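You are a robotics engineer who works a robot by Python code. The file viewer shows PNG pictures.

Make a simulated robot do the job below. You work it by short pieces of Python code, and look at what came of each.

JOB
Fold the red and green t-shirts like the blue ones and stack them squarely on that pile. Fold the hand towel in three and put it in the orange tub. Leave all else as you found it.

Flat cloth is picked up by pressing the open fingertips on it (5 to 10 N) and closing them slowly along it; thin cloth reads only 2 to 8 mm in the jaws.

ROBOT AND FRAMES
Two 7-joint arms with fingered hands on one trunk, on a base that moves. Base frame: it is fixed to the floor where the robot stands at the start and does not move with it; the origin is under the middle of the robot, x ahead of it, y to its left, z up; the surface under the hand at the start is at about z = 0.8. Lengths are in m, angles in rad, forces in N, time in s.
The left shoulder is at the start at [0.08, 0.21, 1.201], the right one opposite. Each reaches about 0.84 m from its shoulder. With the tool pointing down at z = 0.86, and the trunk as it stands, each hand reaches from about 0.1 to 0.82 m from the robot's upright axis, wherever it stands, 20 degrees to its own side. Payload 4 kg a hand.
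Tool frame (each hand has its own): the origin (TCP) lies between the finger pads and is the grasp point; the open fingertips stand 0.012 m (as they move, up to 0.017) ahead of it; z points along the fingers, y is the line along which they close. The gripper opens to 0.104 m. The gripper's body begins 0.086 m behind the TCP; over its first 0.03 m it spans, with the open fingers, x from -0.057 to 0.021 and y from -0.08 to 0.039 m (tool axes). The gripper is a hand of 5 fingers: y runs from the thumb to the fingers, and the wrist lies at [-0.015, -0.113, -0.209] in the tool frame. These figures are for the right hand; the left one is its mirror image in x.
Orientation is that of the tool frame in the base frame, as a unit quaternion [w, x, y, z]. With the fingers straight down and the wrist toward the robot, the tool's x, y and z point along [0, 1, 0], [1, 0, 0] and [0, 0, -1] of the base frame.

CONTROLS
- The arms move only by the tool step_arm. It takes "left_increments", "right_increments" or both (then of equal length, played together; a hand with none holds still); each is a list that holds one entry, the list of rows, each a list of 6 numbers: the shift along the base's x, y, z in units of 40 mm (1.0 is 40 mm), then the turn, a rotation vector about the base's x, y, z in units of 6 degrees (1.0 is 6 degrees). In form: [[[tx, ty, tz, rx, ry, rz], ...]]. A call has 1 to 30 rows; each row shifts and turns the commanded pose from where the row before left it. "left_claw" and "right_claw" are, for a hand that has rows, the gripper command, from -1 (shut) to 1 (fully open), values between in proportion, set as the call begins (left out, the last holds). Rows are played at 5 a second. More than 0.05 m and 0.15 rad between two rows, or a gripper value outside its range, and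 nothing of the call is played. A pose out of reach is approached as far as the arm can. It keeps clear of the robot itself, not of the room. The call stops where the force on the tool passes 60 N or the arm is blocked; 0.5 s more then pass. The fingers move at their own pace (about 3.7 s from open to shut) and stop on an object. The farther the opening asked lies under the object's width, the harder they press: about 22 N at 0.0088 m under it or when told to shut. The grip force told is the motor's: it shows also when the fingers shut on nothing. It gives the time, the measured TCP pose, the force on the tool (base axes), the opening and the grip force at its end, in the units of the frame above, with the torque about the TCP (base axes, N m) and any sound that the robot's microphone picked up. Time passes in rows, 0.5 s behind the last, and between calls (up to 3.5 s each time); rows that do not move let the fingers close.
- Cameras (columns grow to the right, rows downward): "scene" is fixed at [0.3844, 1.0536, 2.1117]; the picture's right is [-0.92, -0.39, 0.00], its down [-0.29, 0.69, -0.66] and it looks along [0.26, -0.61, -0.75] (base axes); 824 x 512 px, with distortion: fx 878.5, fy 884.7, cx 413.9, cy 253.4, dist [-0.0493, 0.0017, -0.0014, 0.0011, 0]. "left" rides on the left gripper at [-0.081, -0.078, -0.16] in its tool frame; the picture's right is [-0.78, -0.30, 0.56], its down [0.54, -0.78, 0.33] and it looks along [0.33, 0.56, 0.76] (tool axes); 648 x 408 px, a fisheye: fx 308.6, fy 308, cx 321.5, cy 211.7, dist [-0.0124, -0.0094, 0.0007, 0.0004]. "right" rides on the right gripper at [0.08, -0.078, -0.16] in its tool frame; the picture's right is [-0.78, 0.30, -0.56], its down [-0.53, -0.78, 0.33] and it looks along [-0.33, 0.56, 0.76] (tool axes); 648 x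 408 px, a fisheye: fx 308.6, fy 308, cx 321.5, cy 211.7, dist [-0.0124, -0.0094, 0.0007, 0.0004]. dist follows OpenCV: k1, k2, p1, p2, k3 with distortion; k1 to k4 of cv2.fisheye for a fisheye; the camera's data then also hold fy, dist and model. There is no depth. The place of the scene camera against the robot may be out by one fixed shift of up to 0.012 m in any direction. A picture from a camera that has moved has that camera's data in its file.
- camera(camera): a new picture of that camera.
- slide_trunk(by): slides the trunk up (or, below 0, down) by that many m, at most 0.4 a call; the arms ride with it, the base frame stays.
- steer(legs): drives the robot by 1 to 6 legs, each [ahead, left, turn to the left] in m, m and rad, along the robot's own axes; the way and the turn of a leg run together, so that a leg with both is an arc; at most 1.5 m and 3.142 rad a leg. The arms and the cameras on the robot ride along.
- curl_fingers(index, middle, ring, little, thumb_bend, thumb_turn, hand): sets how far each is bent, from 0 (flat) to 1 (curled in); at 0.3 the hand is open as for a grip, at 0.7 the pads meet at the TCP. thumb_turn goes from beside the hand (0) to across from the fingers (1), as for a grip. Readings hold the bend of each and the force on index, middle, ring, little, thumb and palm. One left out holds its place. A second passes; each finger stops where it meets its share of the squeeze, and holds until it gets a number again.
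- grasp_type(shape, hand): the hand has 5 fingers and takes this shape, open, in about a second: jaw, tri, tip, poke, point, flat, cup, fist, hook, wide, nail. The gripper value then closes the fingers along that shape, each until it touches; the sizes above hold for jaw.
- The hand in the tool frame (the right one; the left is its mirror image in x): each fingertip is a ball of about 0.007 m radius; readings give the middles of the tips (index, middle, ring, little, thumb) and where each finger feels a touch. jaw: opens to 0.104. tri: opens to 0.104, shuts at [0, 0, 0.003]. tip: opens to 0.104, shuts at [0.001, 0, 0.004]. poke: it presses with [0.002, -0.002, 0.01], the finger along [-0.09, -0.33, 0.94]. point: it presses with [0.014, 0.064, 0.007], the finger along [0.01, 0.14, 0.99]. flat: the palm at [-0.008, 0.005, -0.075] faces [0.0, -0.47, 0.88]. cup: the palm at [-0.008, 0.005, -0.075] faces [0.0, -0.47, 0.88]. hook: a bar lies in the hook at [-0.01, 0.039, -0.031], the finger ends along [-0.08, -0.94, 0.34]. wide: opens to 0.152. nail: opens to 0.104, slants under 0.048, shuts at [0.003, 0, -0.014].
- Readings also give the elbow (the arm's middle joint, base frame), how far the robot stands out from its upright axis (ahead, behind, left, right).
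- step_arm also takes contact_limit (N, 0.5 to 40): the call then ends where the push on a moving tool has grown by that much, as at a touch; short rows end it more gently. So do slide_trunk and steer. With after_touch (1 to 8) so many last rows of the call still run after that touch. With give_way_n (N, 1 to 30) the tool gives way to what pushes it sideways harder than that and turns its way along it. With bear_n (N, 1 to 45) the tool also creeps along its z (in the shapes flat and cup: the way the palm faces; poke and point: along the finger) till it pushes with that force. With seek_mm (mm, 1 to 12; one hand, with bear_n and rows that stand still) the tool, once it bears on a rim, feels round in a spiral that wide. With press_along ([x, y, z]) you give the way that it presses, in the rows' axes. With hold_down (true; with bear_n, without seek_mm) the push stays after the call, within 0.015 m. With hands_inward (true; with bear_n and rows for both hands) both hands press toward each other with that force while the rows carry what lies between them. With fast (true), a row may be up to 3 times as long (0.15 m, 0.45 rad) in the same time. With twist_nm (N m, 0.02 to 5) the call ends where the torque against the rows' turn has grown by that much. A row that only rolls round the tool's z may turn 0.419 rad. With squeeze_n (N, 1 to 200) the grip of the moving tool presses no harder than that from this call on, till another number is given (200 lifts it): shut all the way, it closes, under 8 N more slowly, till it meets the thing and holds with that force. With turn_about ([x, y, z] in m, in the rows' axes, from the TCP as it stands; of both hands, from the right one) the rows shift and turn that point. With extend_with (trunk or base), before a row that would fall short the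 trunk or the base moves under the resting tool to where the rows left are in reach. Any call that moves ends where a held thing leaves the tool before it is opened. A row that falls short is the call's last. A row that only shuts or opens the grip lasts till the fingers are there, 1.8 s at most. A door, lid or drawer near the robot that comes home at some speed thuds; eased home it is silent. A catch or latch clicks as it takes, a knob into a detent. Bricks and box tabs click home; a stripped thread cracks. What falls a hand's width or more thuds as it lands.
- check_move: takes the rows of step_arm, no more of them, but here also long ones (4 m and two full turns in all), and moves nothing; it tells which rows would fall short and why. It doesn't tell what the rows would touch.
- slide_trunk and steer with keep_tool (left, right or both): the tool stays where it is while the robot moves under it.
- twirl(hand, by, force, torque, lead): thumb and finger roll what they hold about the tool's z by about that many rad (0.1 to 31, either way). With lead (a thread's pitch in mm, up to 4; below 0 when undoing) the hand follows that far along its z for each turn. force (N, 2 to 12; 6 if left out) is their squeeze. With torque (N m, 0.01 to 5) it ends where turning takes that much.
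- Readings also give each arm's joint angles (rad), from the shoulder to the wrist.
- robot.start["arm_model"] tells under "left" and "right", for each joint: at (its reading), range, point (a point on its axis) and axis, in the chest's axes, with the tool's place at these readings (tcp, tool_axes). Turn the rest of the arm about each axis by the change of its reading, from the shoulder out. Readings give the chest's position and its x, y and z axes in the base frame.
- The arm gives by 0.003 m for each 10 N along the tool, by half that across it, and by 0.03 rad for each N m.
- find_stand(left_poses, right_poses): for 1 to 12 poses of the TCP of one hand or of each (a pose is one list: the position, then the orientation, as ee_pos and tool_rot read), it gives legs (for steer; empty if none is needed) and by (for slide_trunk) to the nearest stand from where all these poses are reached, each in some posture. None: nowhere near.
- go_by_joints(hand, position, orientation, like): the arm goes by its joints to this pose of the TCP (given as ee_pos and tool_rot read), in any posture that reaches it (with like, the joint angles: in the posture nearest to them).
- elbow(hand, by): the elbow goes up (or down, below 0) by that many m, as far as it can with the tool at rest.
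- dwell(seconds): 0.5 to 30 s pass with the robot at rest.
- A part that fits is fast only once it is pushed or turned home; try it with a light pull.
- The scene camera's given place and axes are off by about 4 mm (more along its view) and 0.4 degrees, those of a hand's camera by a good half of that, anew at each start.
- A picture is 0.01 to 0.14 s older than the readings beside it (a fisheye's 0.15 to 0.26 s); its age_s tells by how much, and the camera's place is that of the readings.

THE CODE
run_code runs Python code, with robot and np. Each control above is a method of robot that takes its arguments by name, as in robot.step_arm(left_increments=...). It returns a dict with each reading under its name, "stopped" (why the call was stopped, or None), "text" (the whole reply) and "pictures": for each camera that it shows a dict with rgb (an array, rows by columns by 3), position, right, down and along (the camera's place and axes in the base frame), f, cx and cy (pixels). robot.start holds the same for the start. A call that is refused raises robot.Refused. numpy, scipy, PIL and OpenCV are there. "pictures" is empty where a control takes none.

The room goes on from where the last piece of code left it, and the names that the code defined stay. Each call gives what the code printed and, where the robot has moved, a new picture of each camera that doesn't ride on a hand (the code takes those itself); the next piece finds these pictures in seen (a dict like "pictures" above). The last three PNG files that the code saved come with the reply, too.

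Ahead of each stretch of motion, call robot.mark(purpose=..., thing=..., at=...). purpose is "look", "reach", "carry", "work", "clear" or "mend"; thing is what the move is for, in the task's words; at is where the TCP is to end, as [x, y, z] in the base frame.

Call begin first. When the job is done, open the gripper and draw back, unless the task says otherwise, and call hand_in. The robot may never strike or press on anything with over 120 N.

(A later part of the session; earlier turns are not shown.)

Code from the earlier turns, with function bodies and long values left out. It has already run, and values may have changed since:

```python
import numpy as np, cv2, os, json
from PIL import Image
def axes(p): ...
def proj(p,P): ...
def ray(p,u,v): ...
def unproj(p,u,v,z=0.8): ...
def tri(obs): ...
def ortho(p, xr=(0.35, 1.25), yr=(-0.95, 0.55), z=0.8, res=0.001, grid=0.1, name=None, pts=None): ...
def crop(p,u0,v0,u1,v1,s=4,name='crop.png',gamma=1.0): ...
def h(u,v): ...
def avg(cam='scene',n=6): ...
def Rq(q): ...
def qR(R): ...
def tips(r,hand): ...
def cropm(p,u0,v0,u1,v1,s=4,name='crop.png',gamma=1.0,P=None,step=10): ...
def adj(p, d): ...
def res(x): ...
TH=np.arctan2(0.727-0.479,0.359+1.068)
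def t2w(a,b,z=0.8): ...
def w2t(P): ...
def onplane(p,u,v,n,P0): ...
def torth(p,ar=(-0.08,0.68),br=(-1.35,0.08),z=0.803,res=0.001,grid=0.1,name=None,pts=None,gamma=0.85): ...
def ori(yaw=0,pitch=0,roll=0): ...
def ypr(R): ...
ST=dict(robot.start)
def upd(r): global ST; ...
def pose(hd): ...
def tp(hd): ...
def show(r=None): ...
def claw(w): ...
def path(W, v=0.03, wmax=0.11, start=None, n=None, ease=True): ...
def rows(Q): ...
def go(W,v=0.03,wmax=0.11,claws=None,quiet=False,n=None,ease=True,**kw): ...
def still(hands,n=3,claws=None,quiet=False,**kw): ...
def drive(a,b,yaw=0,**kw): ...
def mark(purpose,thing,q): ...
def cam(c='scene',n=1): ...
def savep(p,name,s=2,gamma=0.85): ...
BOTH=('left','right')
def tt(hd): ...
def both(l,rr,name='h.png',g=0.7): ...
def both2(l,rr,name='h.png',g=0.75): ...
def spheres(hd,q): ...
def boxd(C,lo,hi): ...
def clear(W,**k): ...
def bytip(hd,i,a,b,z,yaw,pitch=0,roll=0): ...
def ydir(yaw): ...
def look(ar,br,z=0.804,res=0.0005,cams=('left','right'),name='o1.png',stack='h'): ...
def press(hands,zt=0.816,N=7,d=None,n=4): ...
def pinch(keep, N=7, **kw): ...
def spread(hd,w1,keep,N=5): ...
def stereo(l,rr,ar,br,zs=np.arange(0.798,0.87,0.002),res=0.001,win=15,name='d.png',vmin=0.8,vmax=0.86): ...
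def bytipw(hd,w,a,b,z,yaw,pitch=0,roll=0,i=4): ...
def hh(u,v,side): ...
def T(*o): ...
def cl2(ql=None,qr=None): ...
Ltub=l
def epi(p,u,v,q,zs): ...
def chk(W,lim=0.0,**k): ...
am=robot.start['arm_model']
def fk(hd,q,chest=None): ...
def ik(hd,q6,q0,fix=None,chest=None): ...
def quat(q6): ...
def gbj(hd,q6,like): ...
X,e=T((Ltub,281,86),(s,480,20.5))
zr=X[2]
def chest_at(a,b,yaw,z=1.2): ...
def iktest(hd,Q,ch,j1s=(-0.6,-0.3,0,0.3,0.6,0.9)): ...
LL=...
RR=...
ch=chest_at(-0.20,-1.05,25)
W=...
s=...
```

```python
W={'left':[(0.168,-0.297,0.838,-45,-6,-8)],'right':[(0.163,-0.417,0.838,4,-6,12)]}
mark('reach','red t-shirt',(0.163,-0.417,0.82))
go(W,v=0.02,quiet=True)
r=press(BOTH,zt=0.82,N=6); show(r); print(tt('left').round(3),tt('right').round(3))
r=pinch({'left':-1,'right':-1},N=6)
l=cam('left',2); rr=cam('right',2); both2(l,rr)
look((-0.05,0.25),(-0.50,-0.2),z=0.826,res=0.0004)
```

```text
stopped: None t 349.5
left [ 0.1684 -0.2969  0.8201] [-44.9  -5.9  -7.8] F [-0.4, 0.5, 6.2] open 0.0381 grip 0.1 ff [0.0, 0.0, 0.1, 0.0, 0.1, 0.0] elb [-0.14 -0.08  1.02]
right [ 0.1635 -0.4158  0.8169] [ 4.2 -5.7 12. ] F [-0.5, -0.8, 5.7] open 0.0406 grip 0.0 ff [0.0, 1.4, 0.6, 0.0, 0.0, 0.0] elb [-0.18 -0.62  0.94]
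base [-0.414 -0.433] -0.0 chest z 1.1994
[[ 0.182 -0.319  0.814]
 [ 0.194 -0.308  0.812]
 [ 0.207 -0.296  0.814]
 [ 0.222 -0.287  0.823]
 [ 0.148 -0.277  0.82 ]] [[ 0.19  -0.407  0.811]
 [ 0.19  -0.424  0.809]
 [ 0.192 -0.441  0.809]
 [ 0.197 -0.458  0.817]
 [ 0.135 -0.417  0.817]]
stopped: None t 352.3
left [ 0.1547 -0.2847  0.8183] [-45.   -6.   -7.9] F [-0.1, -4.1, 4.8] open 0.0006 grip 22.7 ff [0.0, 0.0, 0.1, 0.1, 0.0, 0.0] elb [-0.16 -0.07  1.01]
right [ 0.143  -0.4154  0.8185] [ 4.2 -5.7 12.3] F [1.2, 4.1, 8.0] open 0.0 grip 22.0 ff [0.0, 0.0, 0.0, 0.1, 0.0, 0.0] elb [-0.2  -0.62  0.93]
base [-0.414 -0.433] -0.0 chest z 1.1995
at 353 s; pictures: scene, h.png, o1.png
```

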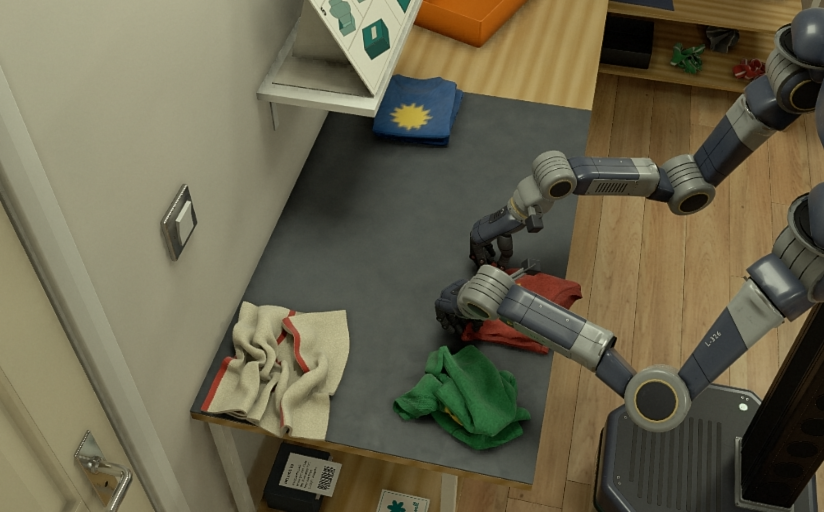

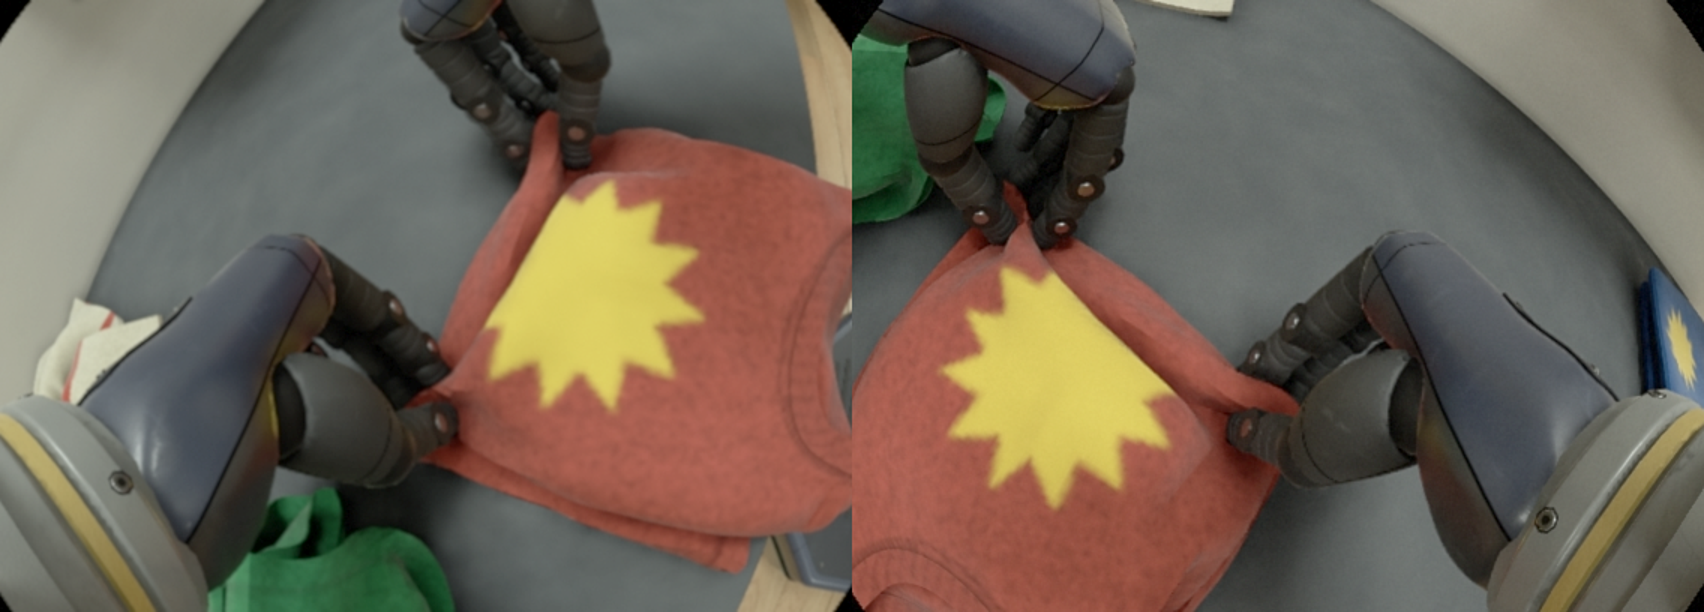

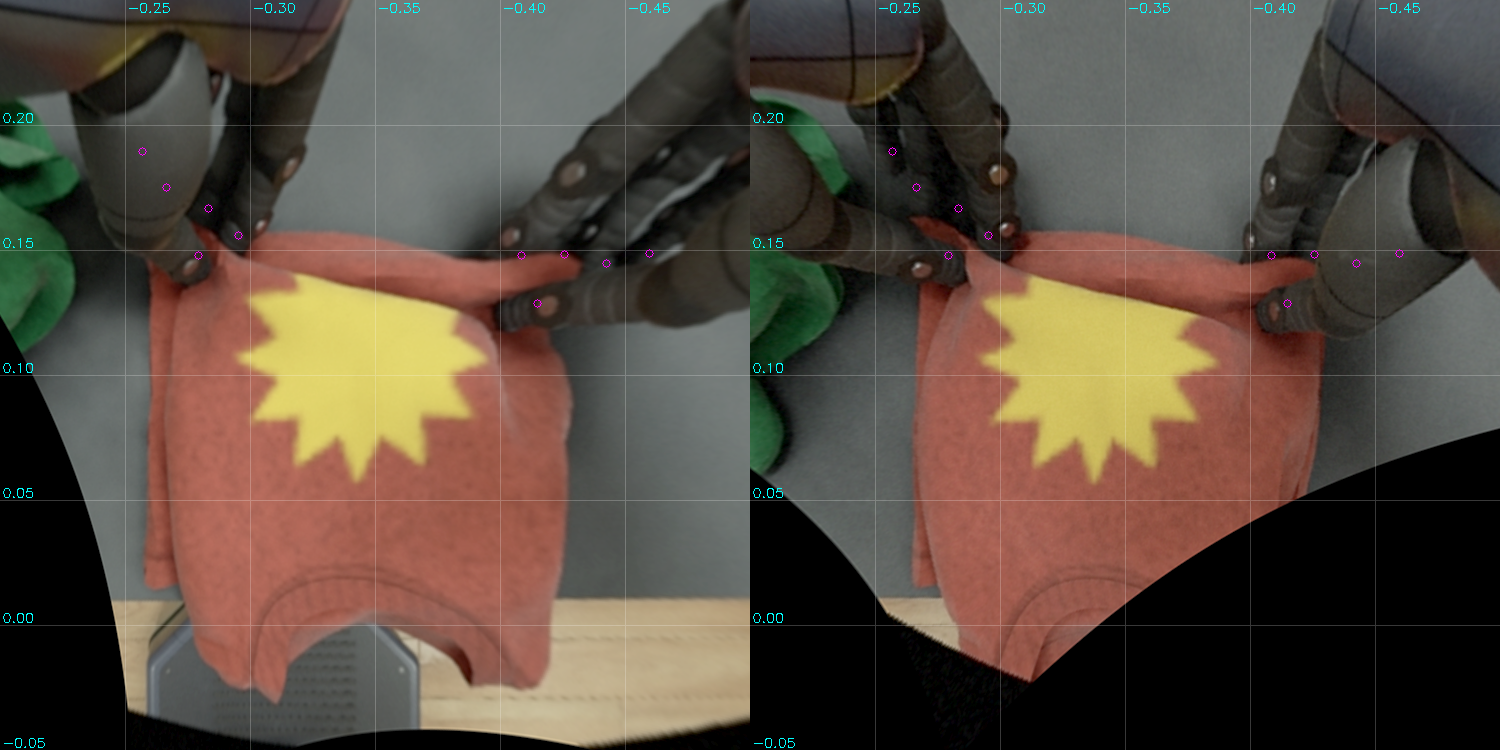

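```python
def pair(a,b,z,ph,lp,rp,off=(0.006,0.0625),yl0=-45,yr0=4,kl=0.89,kr=0.9):
    c,s_=np.cos(np.radians(ph)),np.sin(np.radians(ph)); d=np.array([c*off[0]-s_*off[1],s_*off[0]+c*off[1]])
    return (a+d[0],b+d[1],z,yl0+kl*ph,*lp),(a-d[0],b-d[1],z,yr0+kr*ph,*rp)
def pw(L): return {'left':[x[0] for x in L],'right':[x[1] for x in L]}
W=pw([pair(0.145,-0.351,0.85,0,(-3,-8),(-2,12)),pair(0.11,-0.36,0.94,0,(5,-6),(12,10)),pair(0.07,-0.40,1.01,6,(12,-8),(24,8)),pair(0.04,-0.47,1.04,20,(16,-10),(32,6))])
if chk(W):
    mark('carry','red t-shirt',W['right'][-1])
    go(W,v=0.025)
    l=cam('left',2); rr=cam('right',2); s=cam('scene',2); both2(l,rr); cropm(s,460,120,680,340,5,'c3.png',0.8);
```

```text
clear {'left': {'shelf': np.float64(0.27), 'wall': np.float64(0.368), 'table': np.float64(-0.0)}, 'right': {'shelf': np.float64(0.235), 'wall': np.float64(0.381), 'table': np.float64(-0.002)}, 'hands': np.float64(0.035)}
12 rows: every row is in reach
stopped: None t 357.0
left [ 0.0239 -0.4074  1.0364] [-27.2  15.9 -10.4] F [0.8, -1.2, -0.3] open 0.0003 grip 22.1 ff [0.0, 0.1, 0.0, 0.0, 0.0, 0.0] elb [-0.17 -0.07  1.  ]
right [ 0.055  -0.5328  1.0365] [21.7 31.9  5.7] F [-1.2, 1.3, -0.4] open 0.0 grip 22.2 ff [0.1, 0.1, 0.0, 0.0, 0.1, 0.0] elb [-0.29 -0.65  0.9 ]
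base [-0.414 -0.433] -0.0 chest z 1.1979
at 359 s; pictures: scene, h.png, c3.png
```

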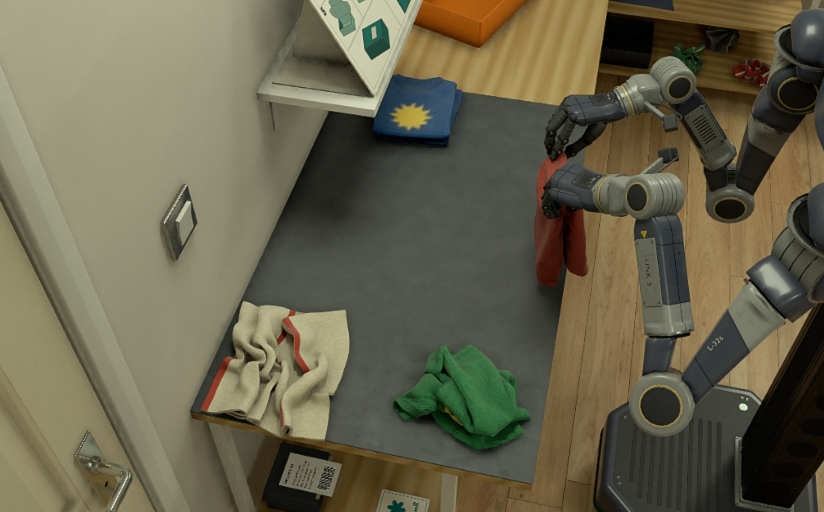

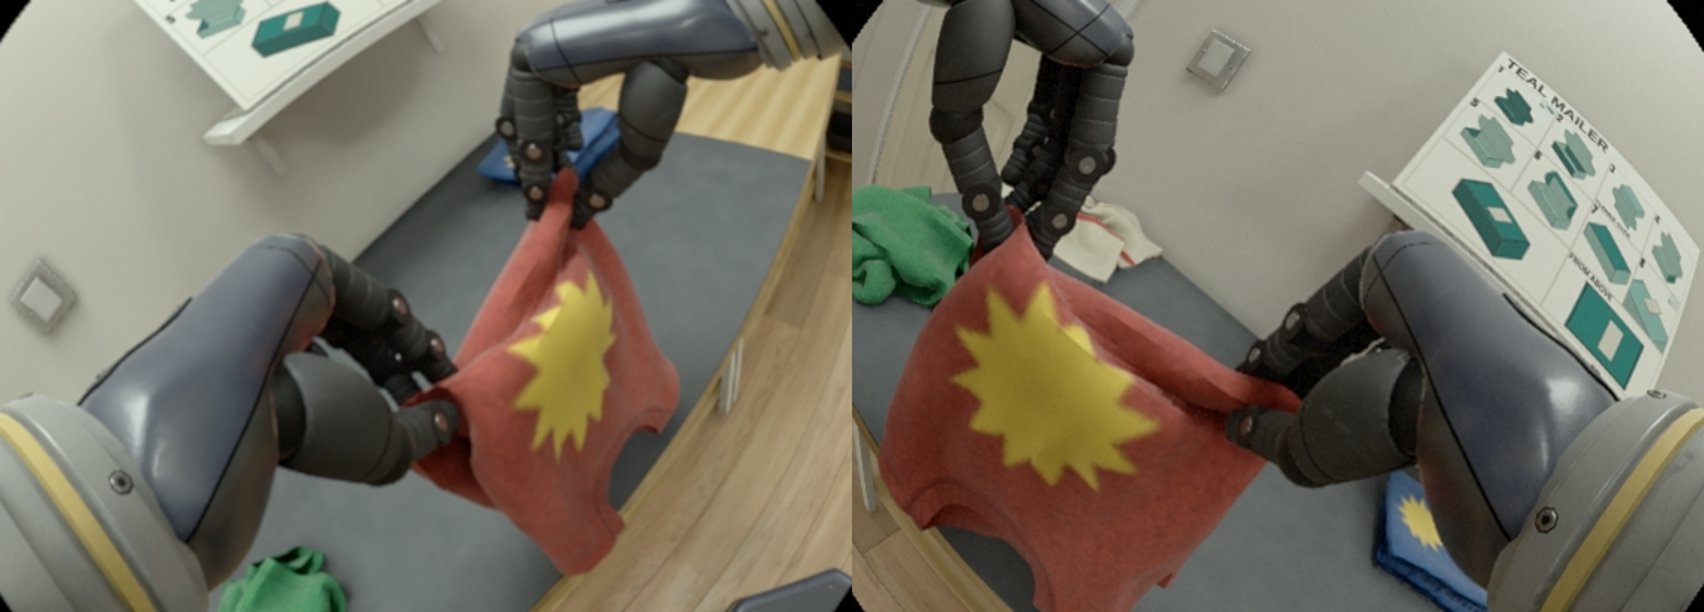

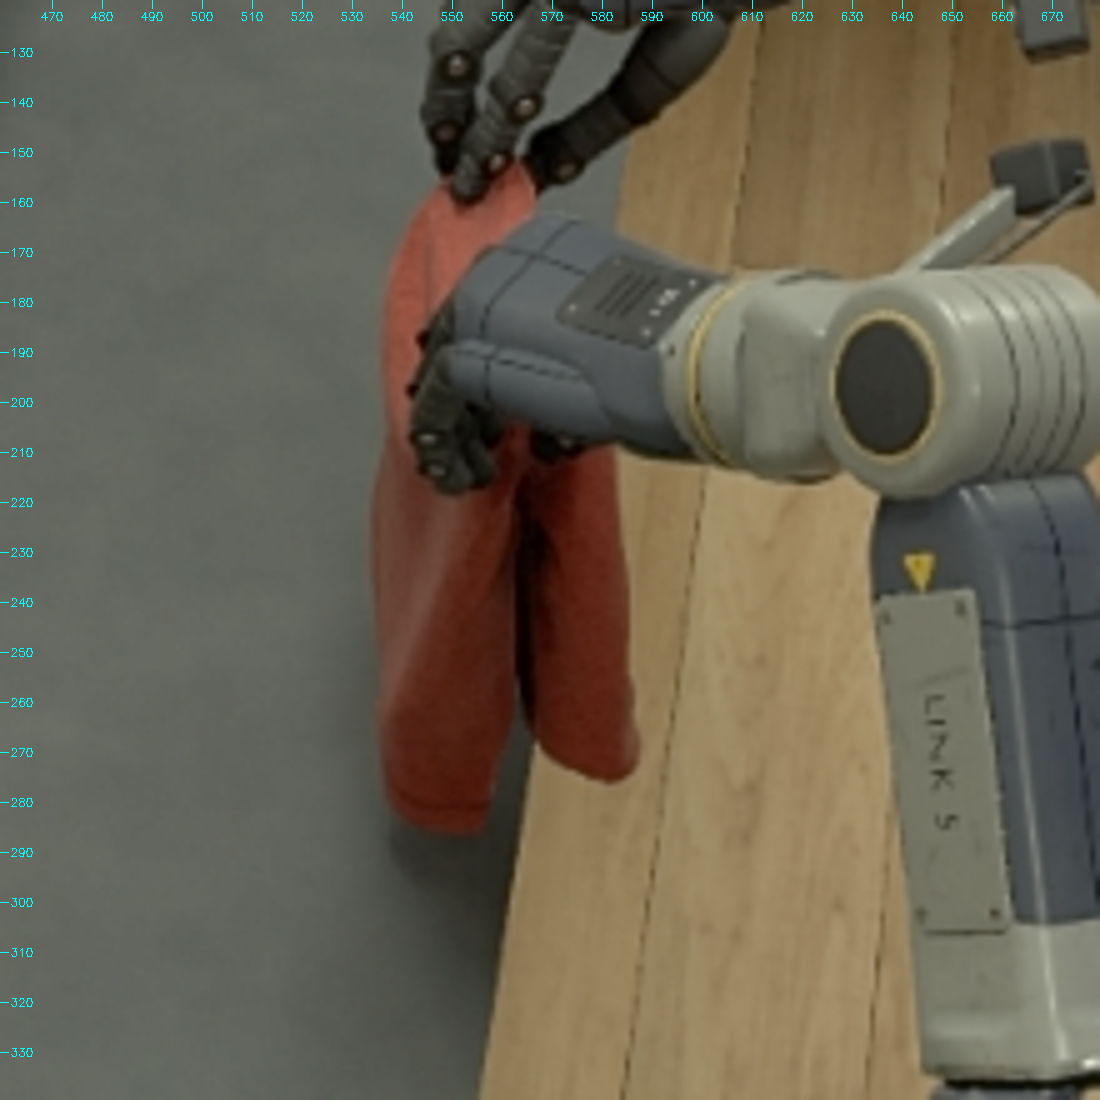

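```python
cropm(l,290,100,520,400,4,'c1.png',0.55)
cropm(rr,40,120,380,408,4,'c2.png',0.55)
s=cam('scene',6); cropm(s,515,200,605,300,11,'c3.png',0.5);
```

```text
at 359 s; pictures: c1.png, c2.png, c3.png
```

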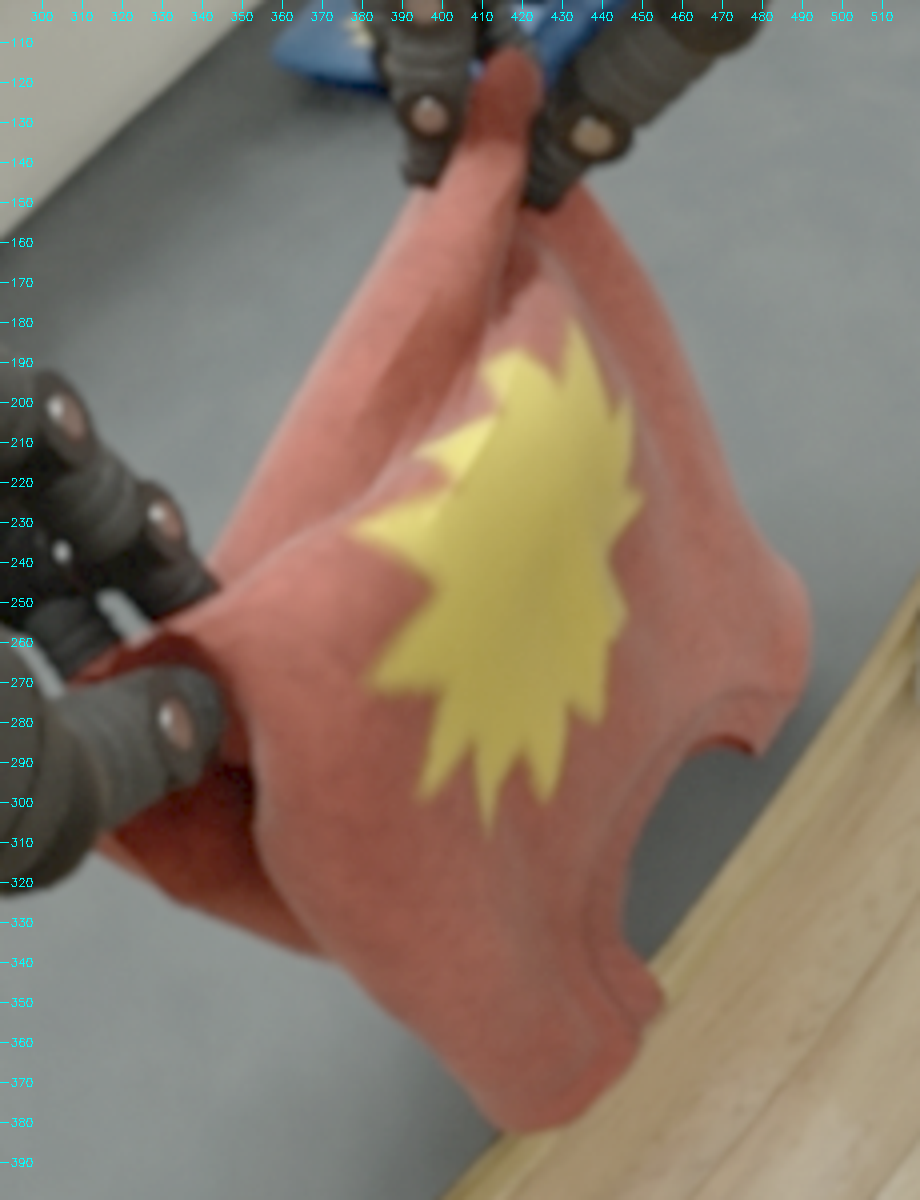

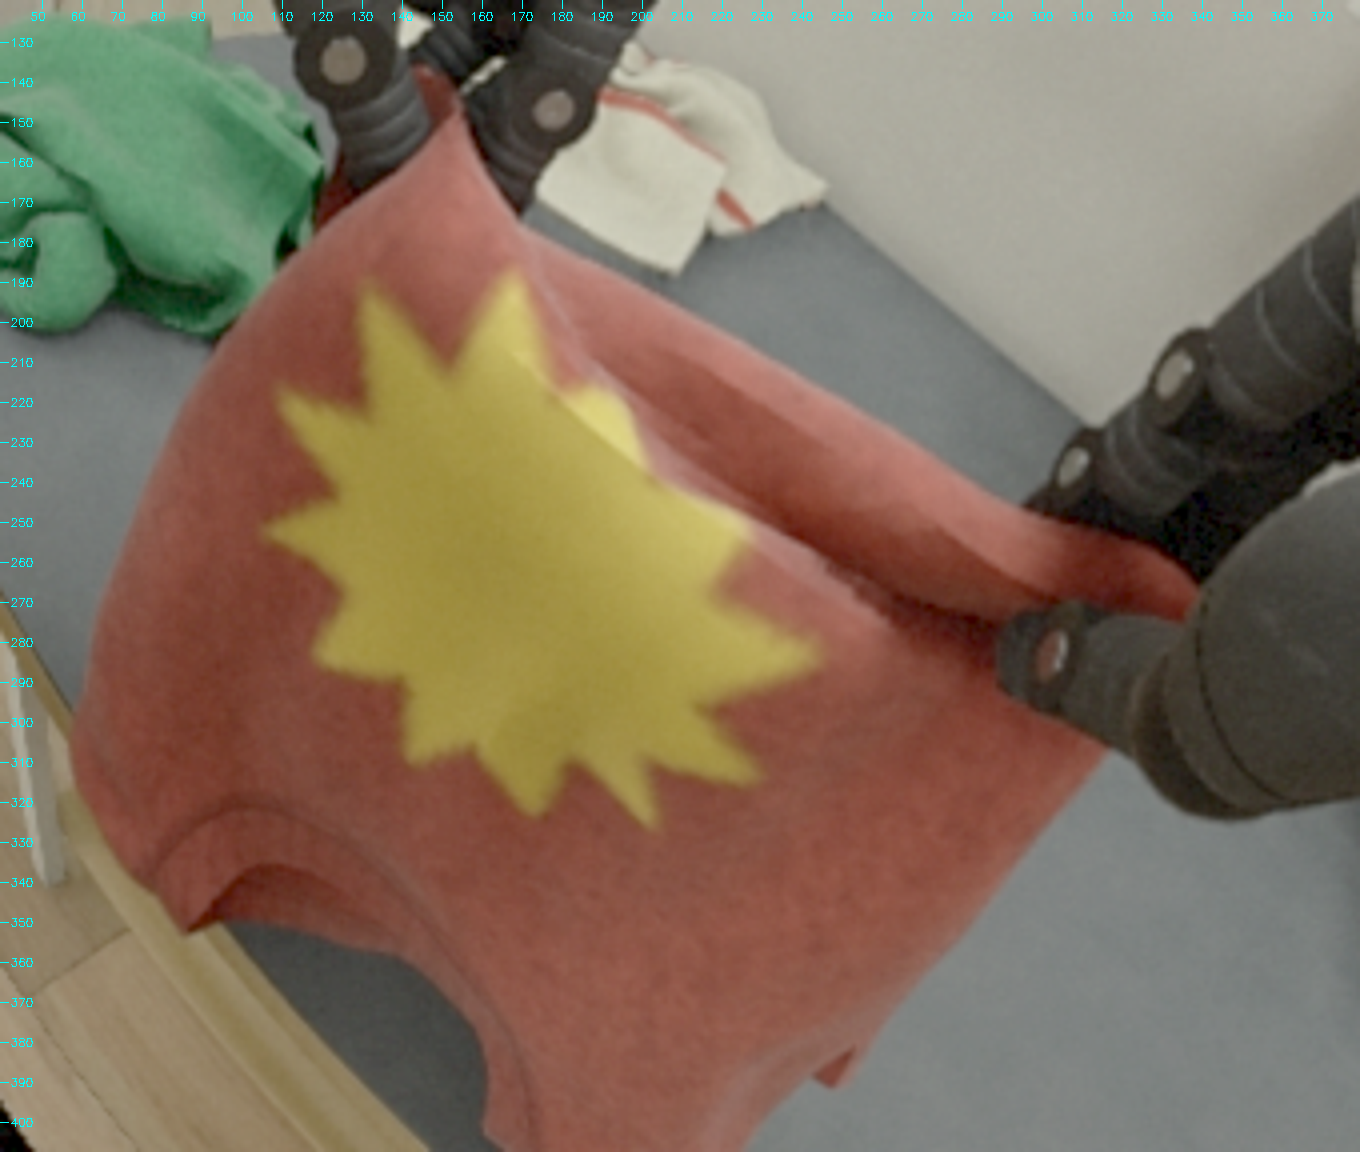

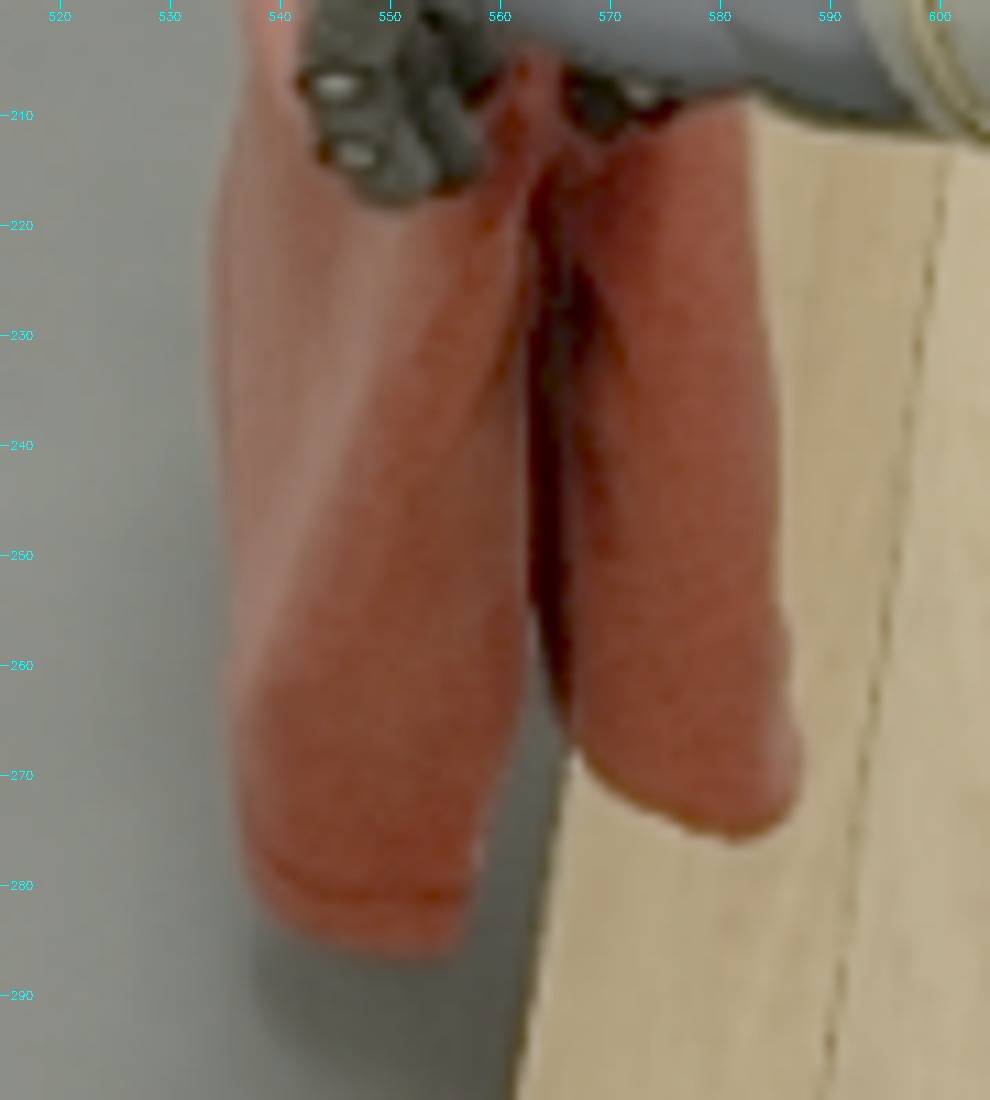

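```python
for nm,uv in dict(hemcorner=(556,286),hembase=(538,280),shoulder=(582,275.5)).items():
    print(nm,[w2t(unproj(s,*uv,z)).round(3).tolist() for z in(0.83,0.85,0.87,0.89)])
print('L tip',T((l,455,352),(rr,86,353)))
print('R tip',T((l,479,288),(rr,161,402)))
print('L shoulder',T((l,422,383),(s,582,275.5)))
print('sun bottom',T((l,412,310),(rr,143,311)))
print([w2t(unproj(rr,248,391,z)).round(3).tolist() for z in(0.83,0.85,0.87,0.89)])
```

```text
hemcorner [[0.016, -0.397, 0.83], [0.016, -0.38, 0.85], [0.016, -0.363, 0.87], [0.016, -0.345, 0.89]]
hembase [[0.051, -0.403, 0.83], [0.051, -0.386, 0.85], [0.05, -0.369, 0.87], [0.05, -0.352, 0.89]]
shoulder [[-0.03, -0.434, 0.83], [-0.029, -0.416, 0.85], [-0.028, -0.399, 0.87], [-0.027, -0.381, 0.89]]
L tip (array([-0.0298, -0.4328,  0.8605]), [0.0012, 0.0012])
R tip (array([-0.0035, -0.5077,  0.8513]), [0.0007, 0.0007])
L shoulder (array([-0.028 , -0.3883,  0.881 ]), [0.0009, 0.0009])
sun bottom (array([ 0.0337, -0.439 ,  0.8855]), [0.0024, 0.0024])
[[0.087, -0.566, 0.83], [0.074, -0.564, 0.85], [0.061, -0.561, 0.87], [0.048, -0.559, 0.89]]
at 359 s; pictures: none, as the robot has not moved
```

```python
for nm,uv in dict(stoolleg=(772,120),stoolleg2=(787,128),shelfcorner=(765,92),shelfl=(600,75)).items(): print(nm,[w2t(unproj(s,*uv,z)).round(2).tolist() for z in(0,0.1)])
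def land(ac,bf,zt):
    o=(0.006,0.0625)
    return [pair(ac,bf-0.255,zt+0.205,90,(26,-16),(62,0)),pair(ac,bf-0.20,zt+0.172,90,(26,-16),(64,0)),pair(ac,bf-0.125,zt+0.148,90,(24,-16),(64,0)),
            pair(ac,bf-0.07,zt+0.10,90,(18,-14),(50,0)),pair(ac,bf-0.038,zt+0.028,90,(6,-10),(26,0))]
L=land(0.393,-0.752,0.832)
for a,b in L: print(np.round(a,3),np.round(b,3),cl2(a,b))
ch=chest_at(-0.20,-1.02,25); iktest('left',[x[0] for x in L],ch); iktest('right',[x[1] for x in L],ch)
```

```text
stoolleg [[-0.69, -2.09, 0.0], [-0.65, -1.96, 0.1]]
stoolleg2 [[-0.74, -2.05, 0.0], [-0.7, -1.92, 0.1]]
shelfcorner [[-0.67, -2.25, 0.0], [-0.63, -2.12, 0.1]]
shelfl [[-0.03, -2.21, 0.0], [-0.03, -2.07, 0.1]]
[  0.33   -1.001   1.037  35.1    26.    -16.   ] [ 0.456 -1.013  1.037 85.    62.     0.   ] [0.025 0.242 0.057 0.085 0.097 5.    5.   ]
[  0.33   -0.946   1.004  35.1    26.    -16.   ] [ 0.456 -0.958  1.004 85.    64.     0.   ] [0.032 0.242 0.019 0.085 0.098 5.    5.   ]
[  0.33   -0.871   0.98   35.1    24.    -16.   ] [ 0.456 -0.883  0.98  85.    64.     0.   ] [0.047 0.24  0.027 0.085 0.097 5.    5.   ]
[  0.33   -0.816   0.932  35.1    18.    -14.   ] [ 0.456 -0.828  0.932 85.    50.     0.   ] [0.078 0.235 0.057 0.085 0.088 5.    5.   ]
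[  0.33   -0.784   0.86   35.1     6.    -10.   ] [ 0.456 -0.796  0.86  85.    26.     0.   ] [0.09  0.224 0.04  0.081 0.051 4.    4.   ]
left (np.float64(0.3305), np.float64(-1.0010000000000001), 1.037, 35.099999999999994, 26, -16) [-0.6] [-0.6   0.93 -0.77  1.4  -0.42 -1.65  1.35] [ 0.02 -0.82  1.01]
left (np.float64(0.3305), np.float64(-0.946), 1.004, 35.099999999999994, 26, -16) [-0.6, -0.3] [-0.6   0.7  -0.53  1.52 -0.59 -1.48  1.18] [-0.03 -0.81  0.96]
left (np.float64(0.3305), np.float64(-0.871), 0.98, 35.099999999999994, 24, -16) [-0.6, -0.3, 0] [-0.6   0.54 -0.23  1.63 -0.58 -1.3   0.96] [-0.08 -0.81  0.93]
left (np.float64(0.3305), np.float64(-0.8160000000000001), 0.9319999999999999, 35.099999999999994, 18, -14) [-0.6, -0.3, 0] [-0.6   0.47 -0.02  1.6  -0.48 -1.21  0.8 ] [-0.09 -0.81  0.92]
left (np.float64(0.3305), np.float64(-0.784), 0.86, 35.099999999999994, 6, -10) [-0.6, -0.3, 0] [-0.6   0.52  0.15  1.4  -0.38 -1.21  0.67] [-0.08 -0.82  0.93]
right (np.float64(0.4555), np.float64(-1.0130000000000001), 1.037, 85.0, 62, 0) [0.3, 0.6, 0.9] [ 0.9   0.86 -0.7   0.93  2.22 -1.39 -1.52] [ 0.15 -1.28  0.99]
right (np.float64(0.4555), np.float64(-0.958), 1.004, 85.0, 64, 0) [0, 0.3, 0.6, 0.9] [ 0.6   0.75 -0.27  0.87  1.94 -1.44 -1.57] [ 0.15 -1.21  0.97]
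right (np.float64(0.4555), np.float64(-0.883), 0.98, 85.0, 64, 0) [0, 0.3, 0.6] [ 0.3   0.74  0.06  0.78  1.73 -1.4  -1.66] [ 0.15 -1.15  0.97]
right (np.float64(0.4555), np.float64(-0.8280000000000001), 0.9319999999999999, 85.0, 50, 0) [0, 0.3, 0.6] [ 0.3   0.79 -0.24  0.73  1.71 -1.18 -1.61] [ 0.16 -1.15  0.98]
right (np.float64(0.4555), np.float64(-0.796), 0.86, 85.0, 26, 0) [0, 0.3] [ 0.3   0.97 -0.78  0.61  1.7  -0.95 -1.38] [ 0.2  -1.16  1.02]
at 359 s; pictures: none, as the robot has not moved
```

```python
mark('carry','red t-shirt',(0.25,-0.95,1.036))
drive(-0.205,-1.045,25)
print(ST['left_joint angles'],ST['right_joint angles'])
l=cam('left',2); rr=cam('right',2); s=cam('scene',2); both2(l,rr)
Lpile,Rpile=l,rr
A=torth(l,ar=(0.2,0.56),br=(-1.05,-0.68),z=0.83,res=0.0005,grid=0.05,gamma=0.6)
B=torth(rr,ar=(0.2,0.56),br=(-1.05,-0.68),z=0.83,res=0.0005,grid=0.05,gamma=0.6)
Image.fromarray(np.hstack([A,B])).save('o1.png')
```

```text
stopped: None t 362.2
left [ 0.1805 -0.8108  1.0361] [ -1.5  15.9 -10.4] F [0.8, -1.5, 0.2] open 0.0003 grip 21.9 ff [0.1, 0.0, 0.0, 0.0, 0.0, 0.1] elb [-0.13 -0.59  1.  ]
right [ 0.263  -0.9099  1.0364] [47.6 31.9  5.7] F [-0.4, 0.8, -0.5] open 0.0 grip 22.1 ff [0.0, 0.0, 0.1, 0.0, 0.0, 0.0] elb [ 0.01 -1.17  0.9 ]
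base [-0.199 -1.027] 26.4 chest z 1.1979
[0.634, 0.873, -1.091, 2.176, 0.691, -1.435, 0.614] [0.171, 0.218, -0.176, 2.283, 0.454, -1.335, -0.157]
at 364 s; pictures: scene, h.png, o1.png
```

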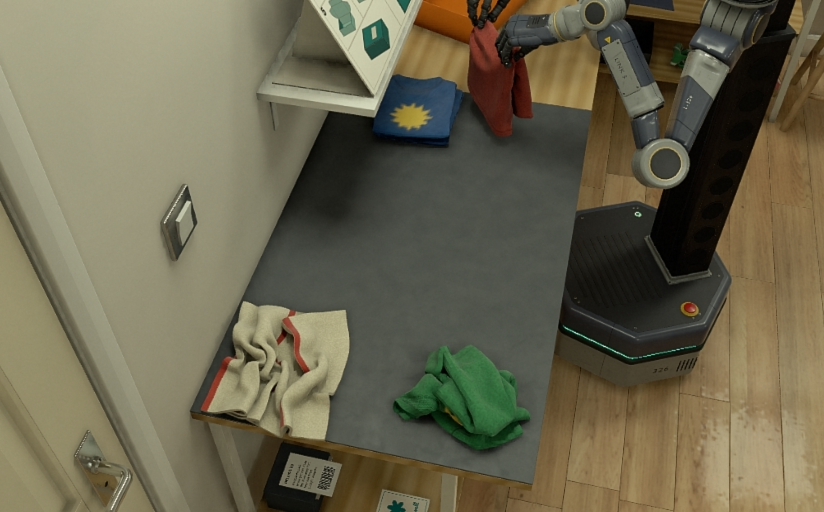

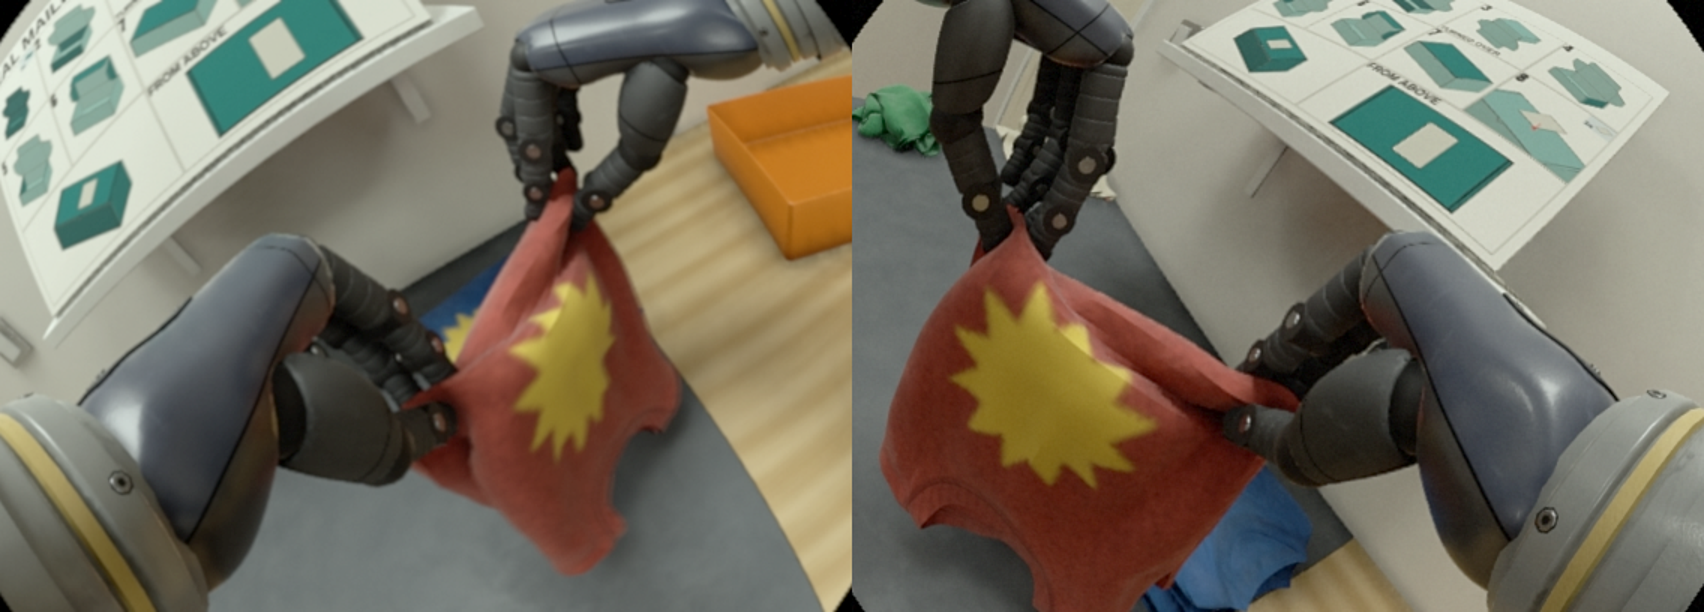

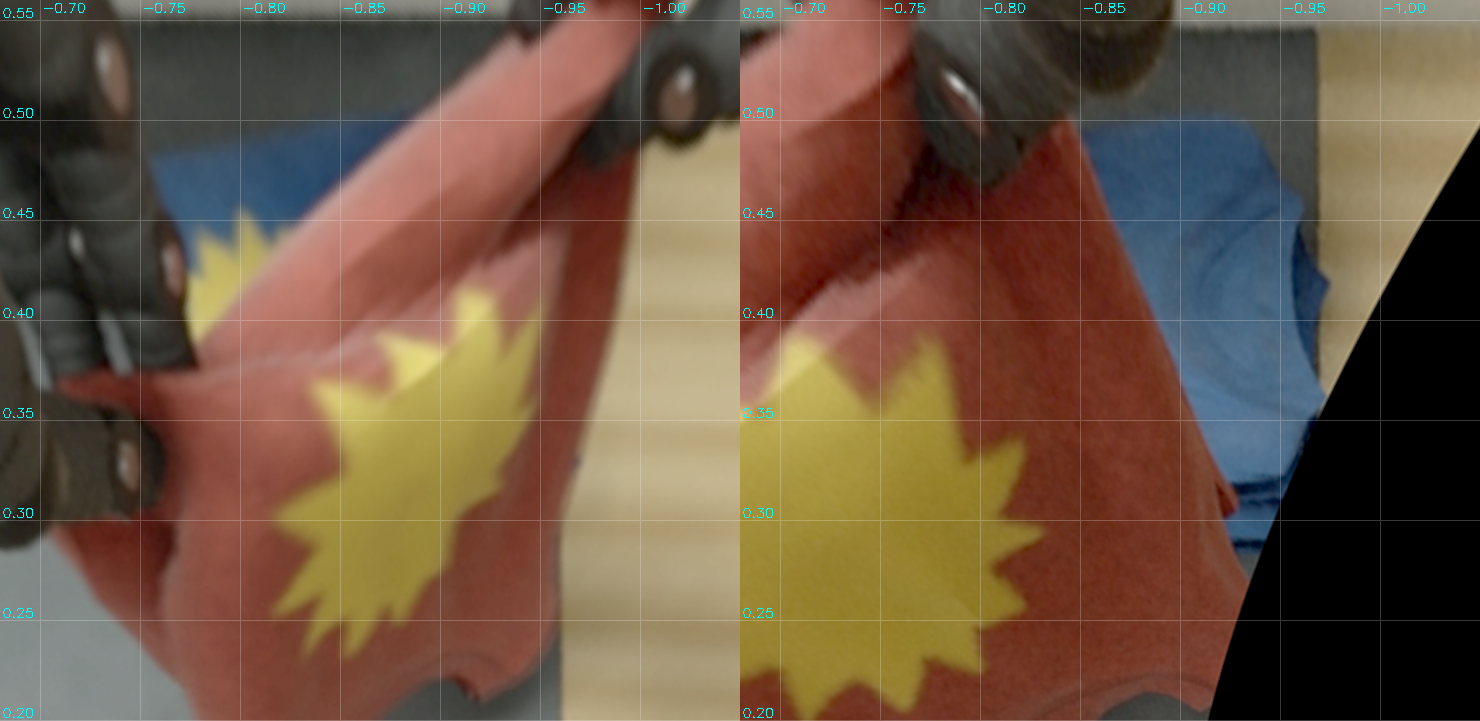

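```python
L=[pair(0.27,-0.955,1.042,68,(22,-14),(48,3)),pair(0.345,-1.0,1.04,84,(25,-16),(58,0))]+land(0.395,-0.750,0.832)
W=pw(L)
if chk(W,v=0.025):
    mark('carry','red t-shirt',W['right'][-1])
    go(pw(L[:5]),v=0.025)
    print(ST['left_joint angles'],ST['right_joint angles'])
    l=cam('left',2); rr=cam('right',2); s=cam('scene',2); both2(l,rr); cropm(s,340,0,540,170,6,'c3.png',0.7);
```

```text
clear {'left': {'shelf': np.float64(0.022), 'wall': np.float64(0.222), 'table': np.float64(0.043)}, 'right': {'shelf': np.float64(0.013), 'wall': np.float64(0.079), 'table': np.float64(0.048)}, 'hands': np.float64(0.051)}
27 rows: every row is in reach
stopped: None t 368.8
left [ 0.3333 -0.8689  0.9793] [ 35.2  24.  -16.1] F [1.2, -0.9, -0.2] open 0.0003 grip 22.1 ff [0.0, 0.1, 0.0, 0.1, 0.0, 0.0] elb [-0.02 -0.68  1.01]
right [ 0.4585 -0.8808  0.98  ] [85.1 63.9 -0.1] F [-1.0, -0.9, -0.3] open 0.0 grip 21.9 ff [0.0, 0.0, 0.1, 0.0, 0.0, 0.0] elb [ 0.15 -1.14  0.97]
base [-0.199 -1.027] 26.4 chest z 1.1982
[-0.005, 0.92, -1.204, 1.604, -0.14, -1.468, 1.45] [0.279, 0.759, 0.133, 0.766, 1.681, -1.414, -1.655]
at 369 s; pictures: scene, h.png, c3.png
```

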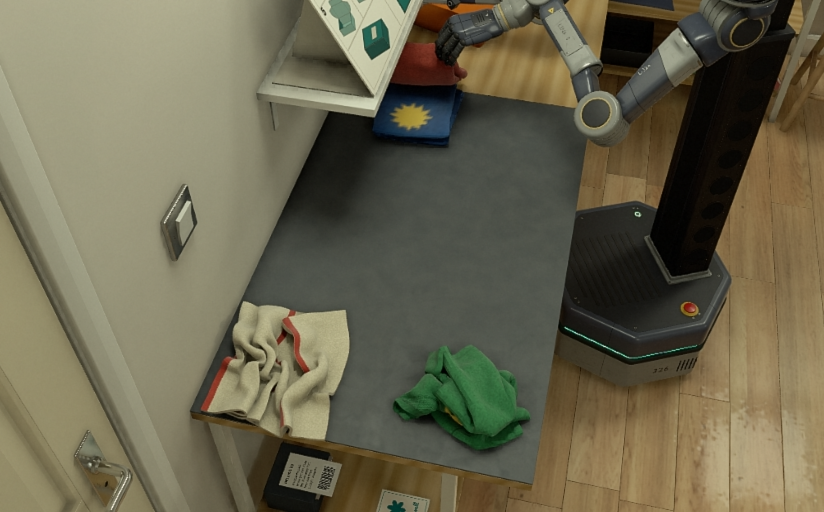

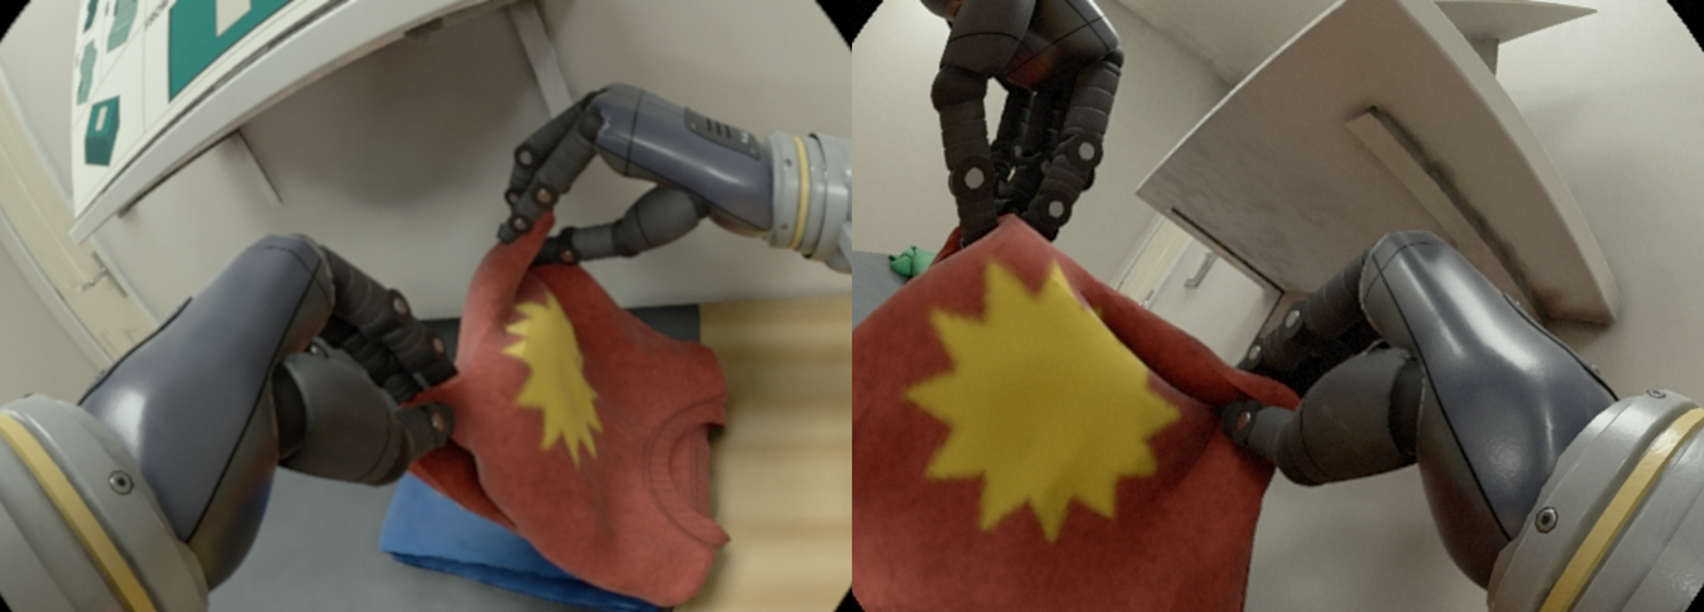

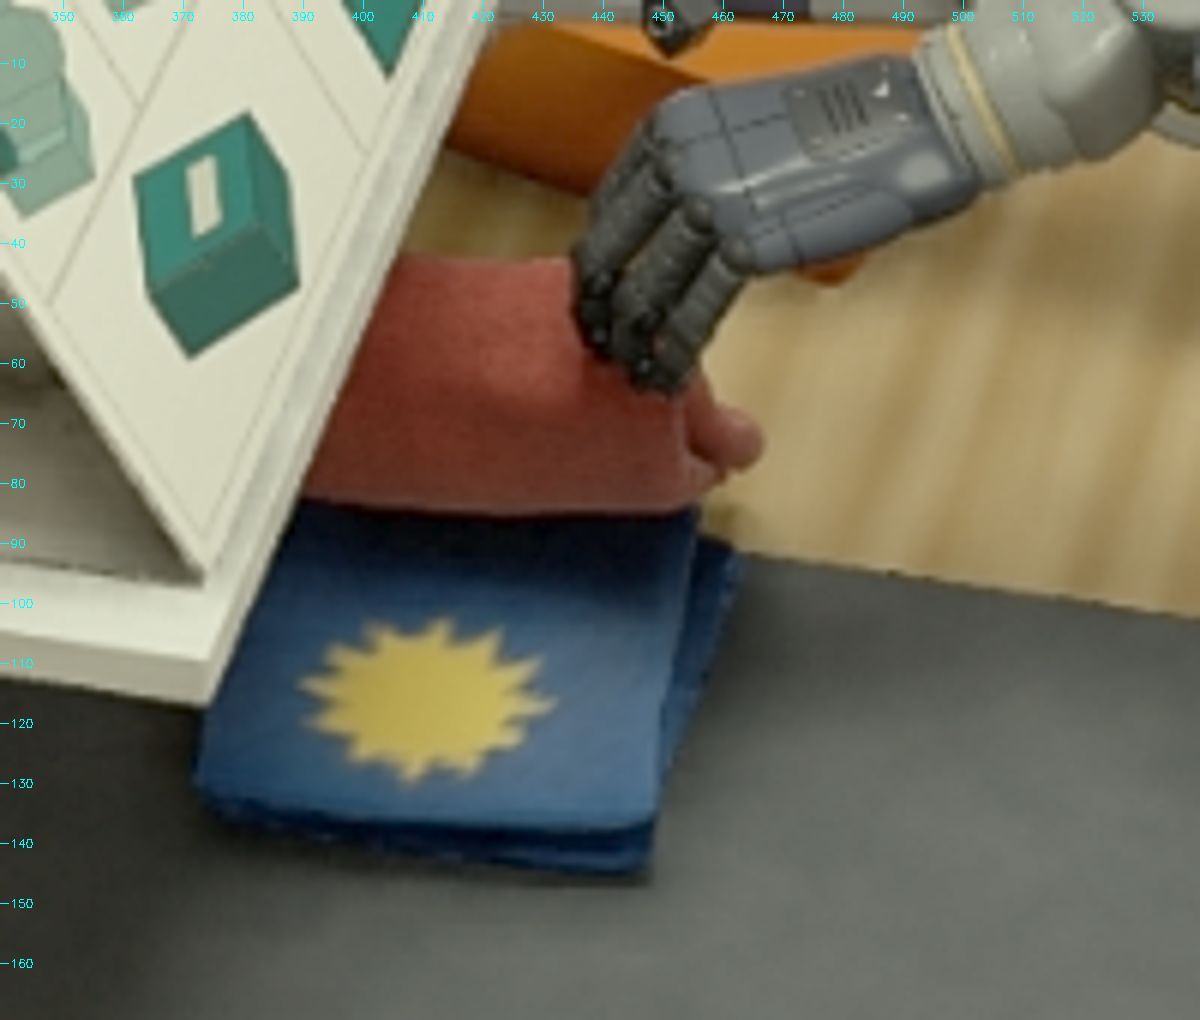

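```python
mark('carry','red t-shirt',L[-1][1])
go(pw(L[5:]),v=0.022)
l=cam('left',2); rr=cam('right',2); s=cam('scene',2); both2(l,rr); cropm(s,340,20,540,170,6,'c3.png',0.7)
A=torth(l,ar=(0.2,0.56),br=(-1.05,-0.68),z=0.85,res=0.0005,grid=0.05,gamma=0.6)
B=torth(s,ar=(0.2,0.56),br=(-1.05,-0.68),z=0.85,res=0.0005,grid=0.05,gamma=0.6)
Image.fromarray(np.hstack([A,B])).save('o1.png')
```

```text
stopped: None t 371.4
left [ 0.3312 -0.782   0.8634] [ 35.1   6.2 -10.1] F [1.8, -0.4, 3.8] open 0.0006 grip 21.4 ff [0.1, 0.0, 0.0, 0.0, 0.1, 0.0] elb [-0.06 -0.66  0.99]
right [ 0.4566 -0.7948  0.8664] [84.9 26.4 -0.2] F [-1.2, -0.2, 8.8] open 0.0 grip 21.6 ff [0.1, 0.0, 0.0, 0.1, 0.0, 0.1] elb [ 0.18 -1.11  1.  ]
base [-0.199 -1.027] 26.4 chest z 1.1981
at 374 s; pictures: scene, h.png, c3.png, o1.png
```

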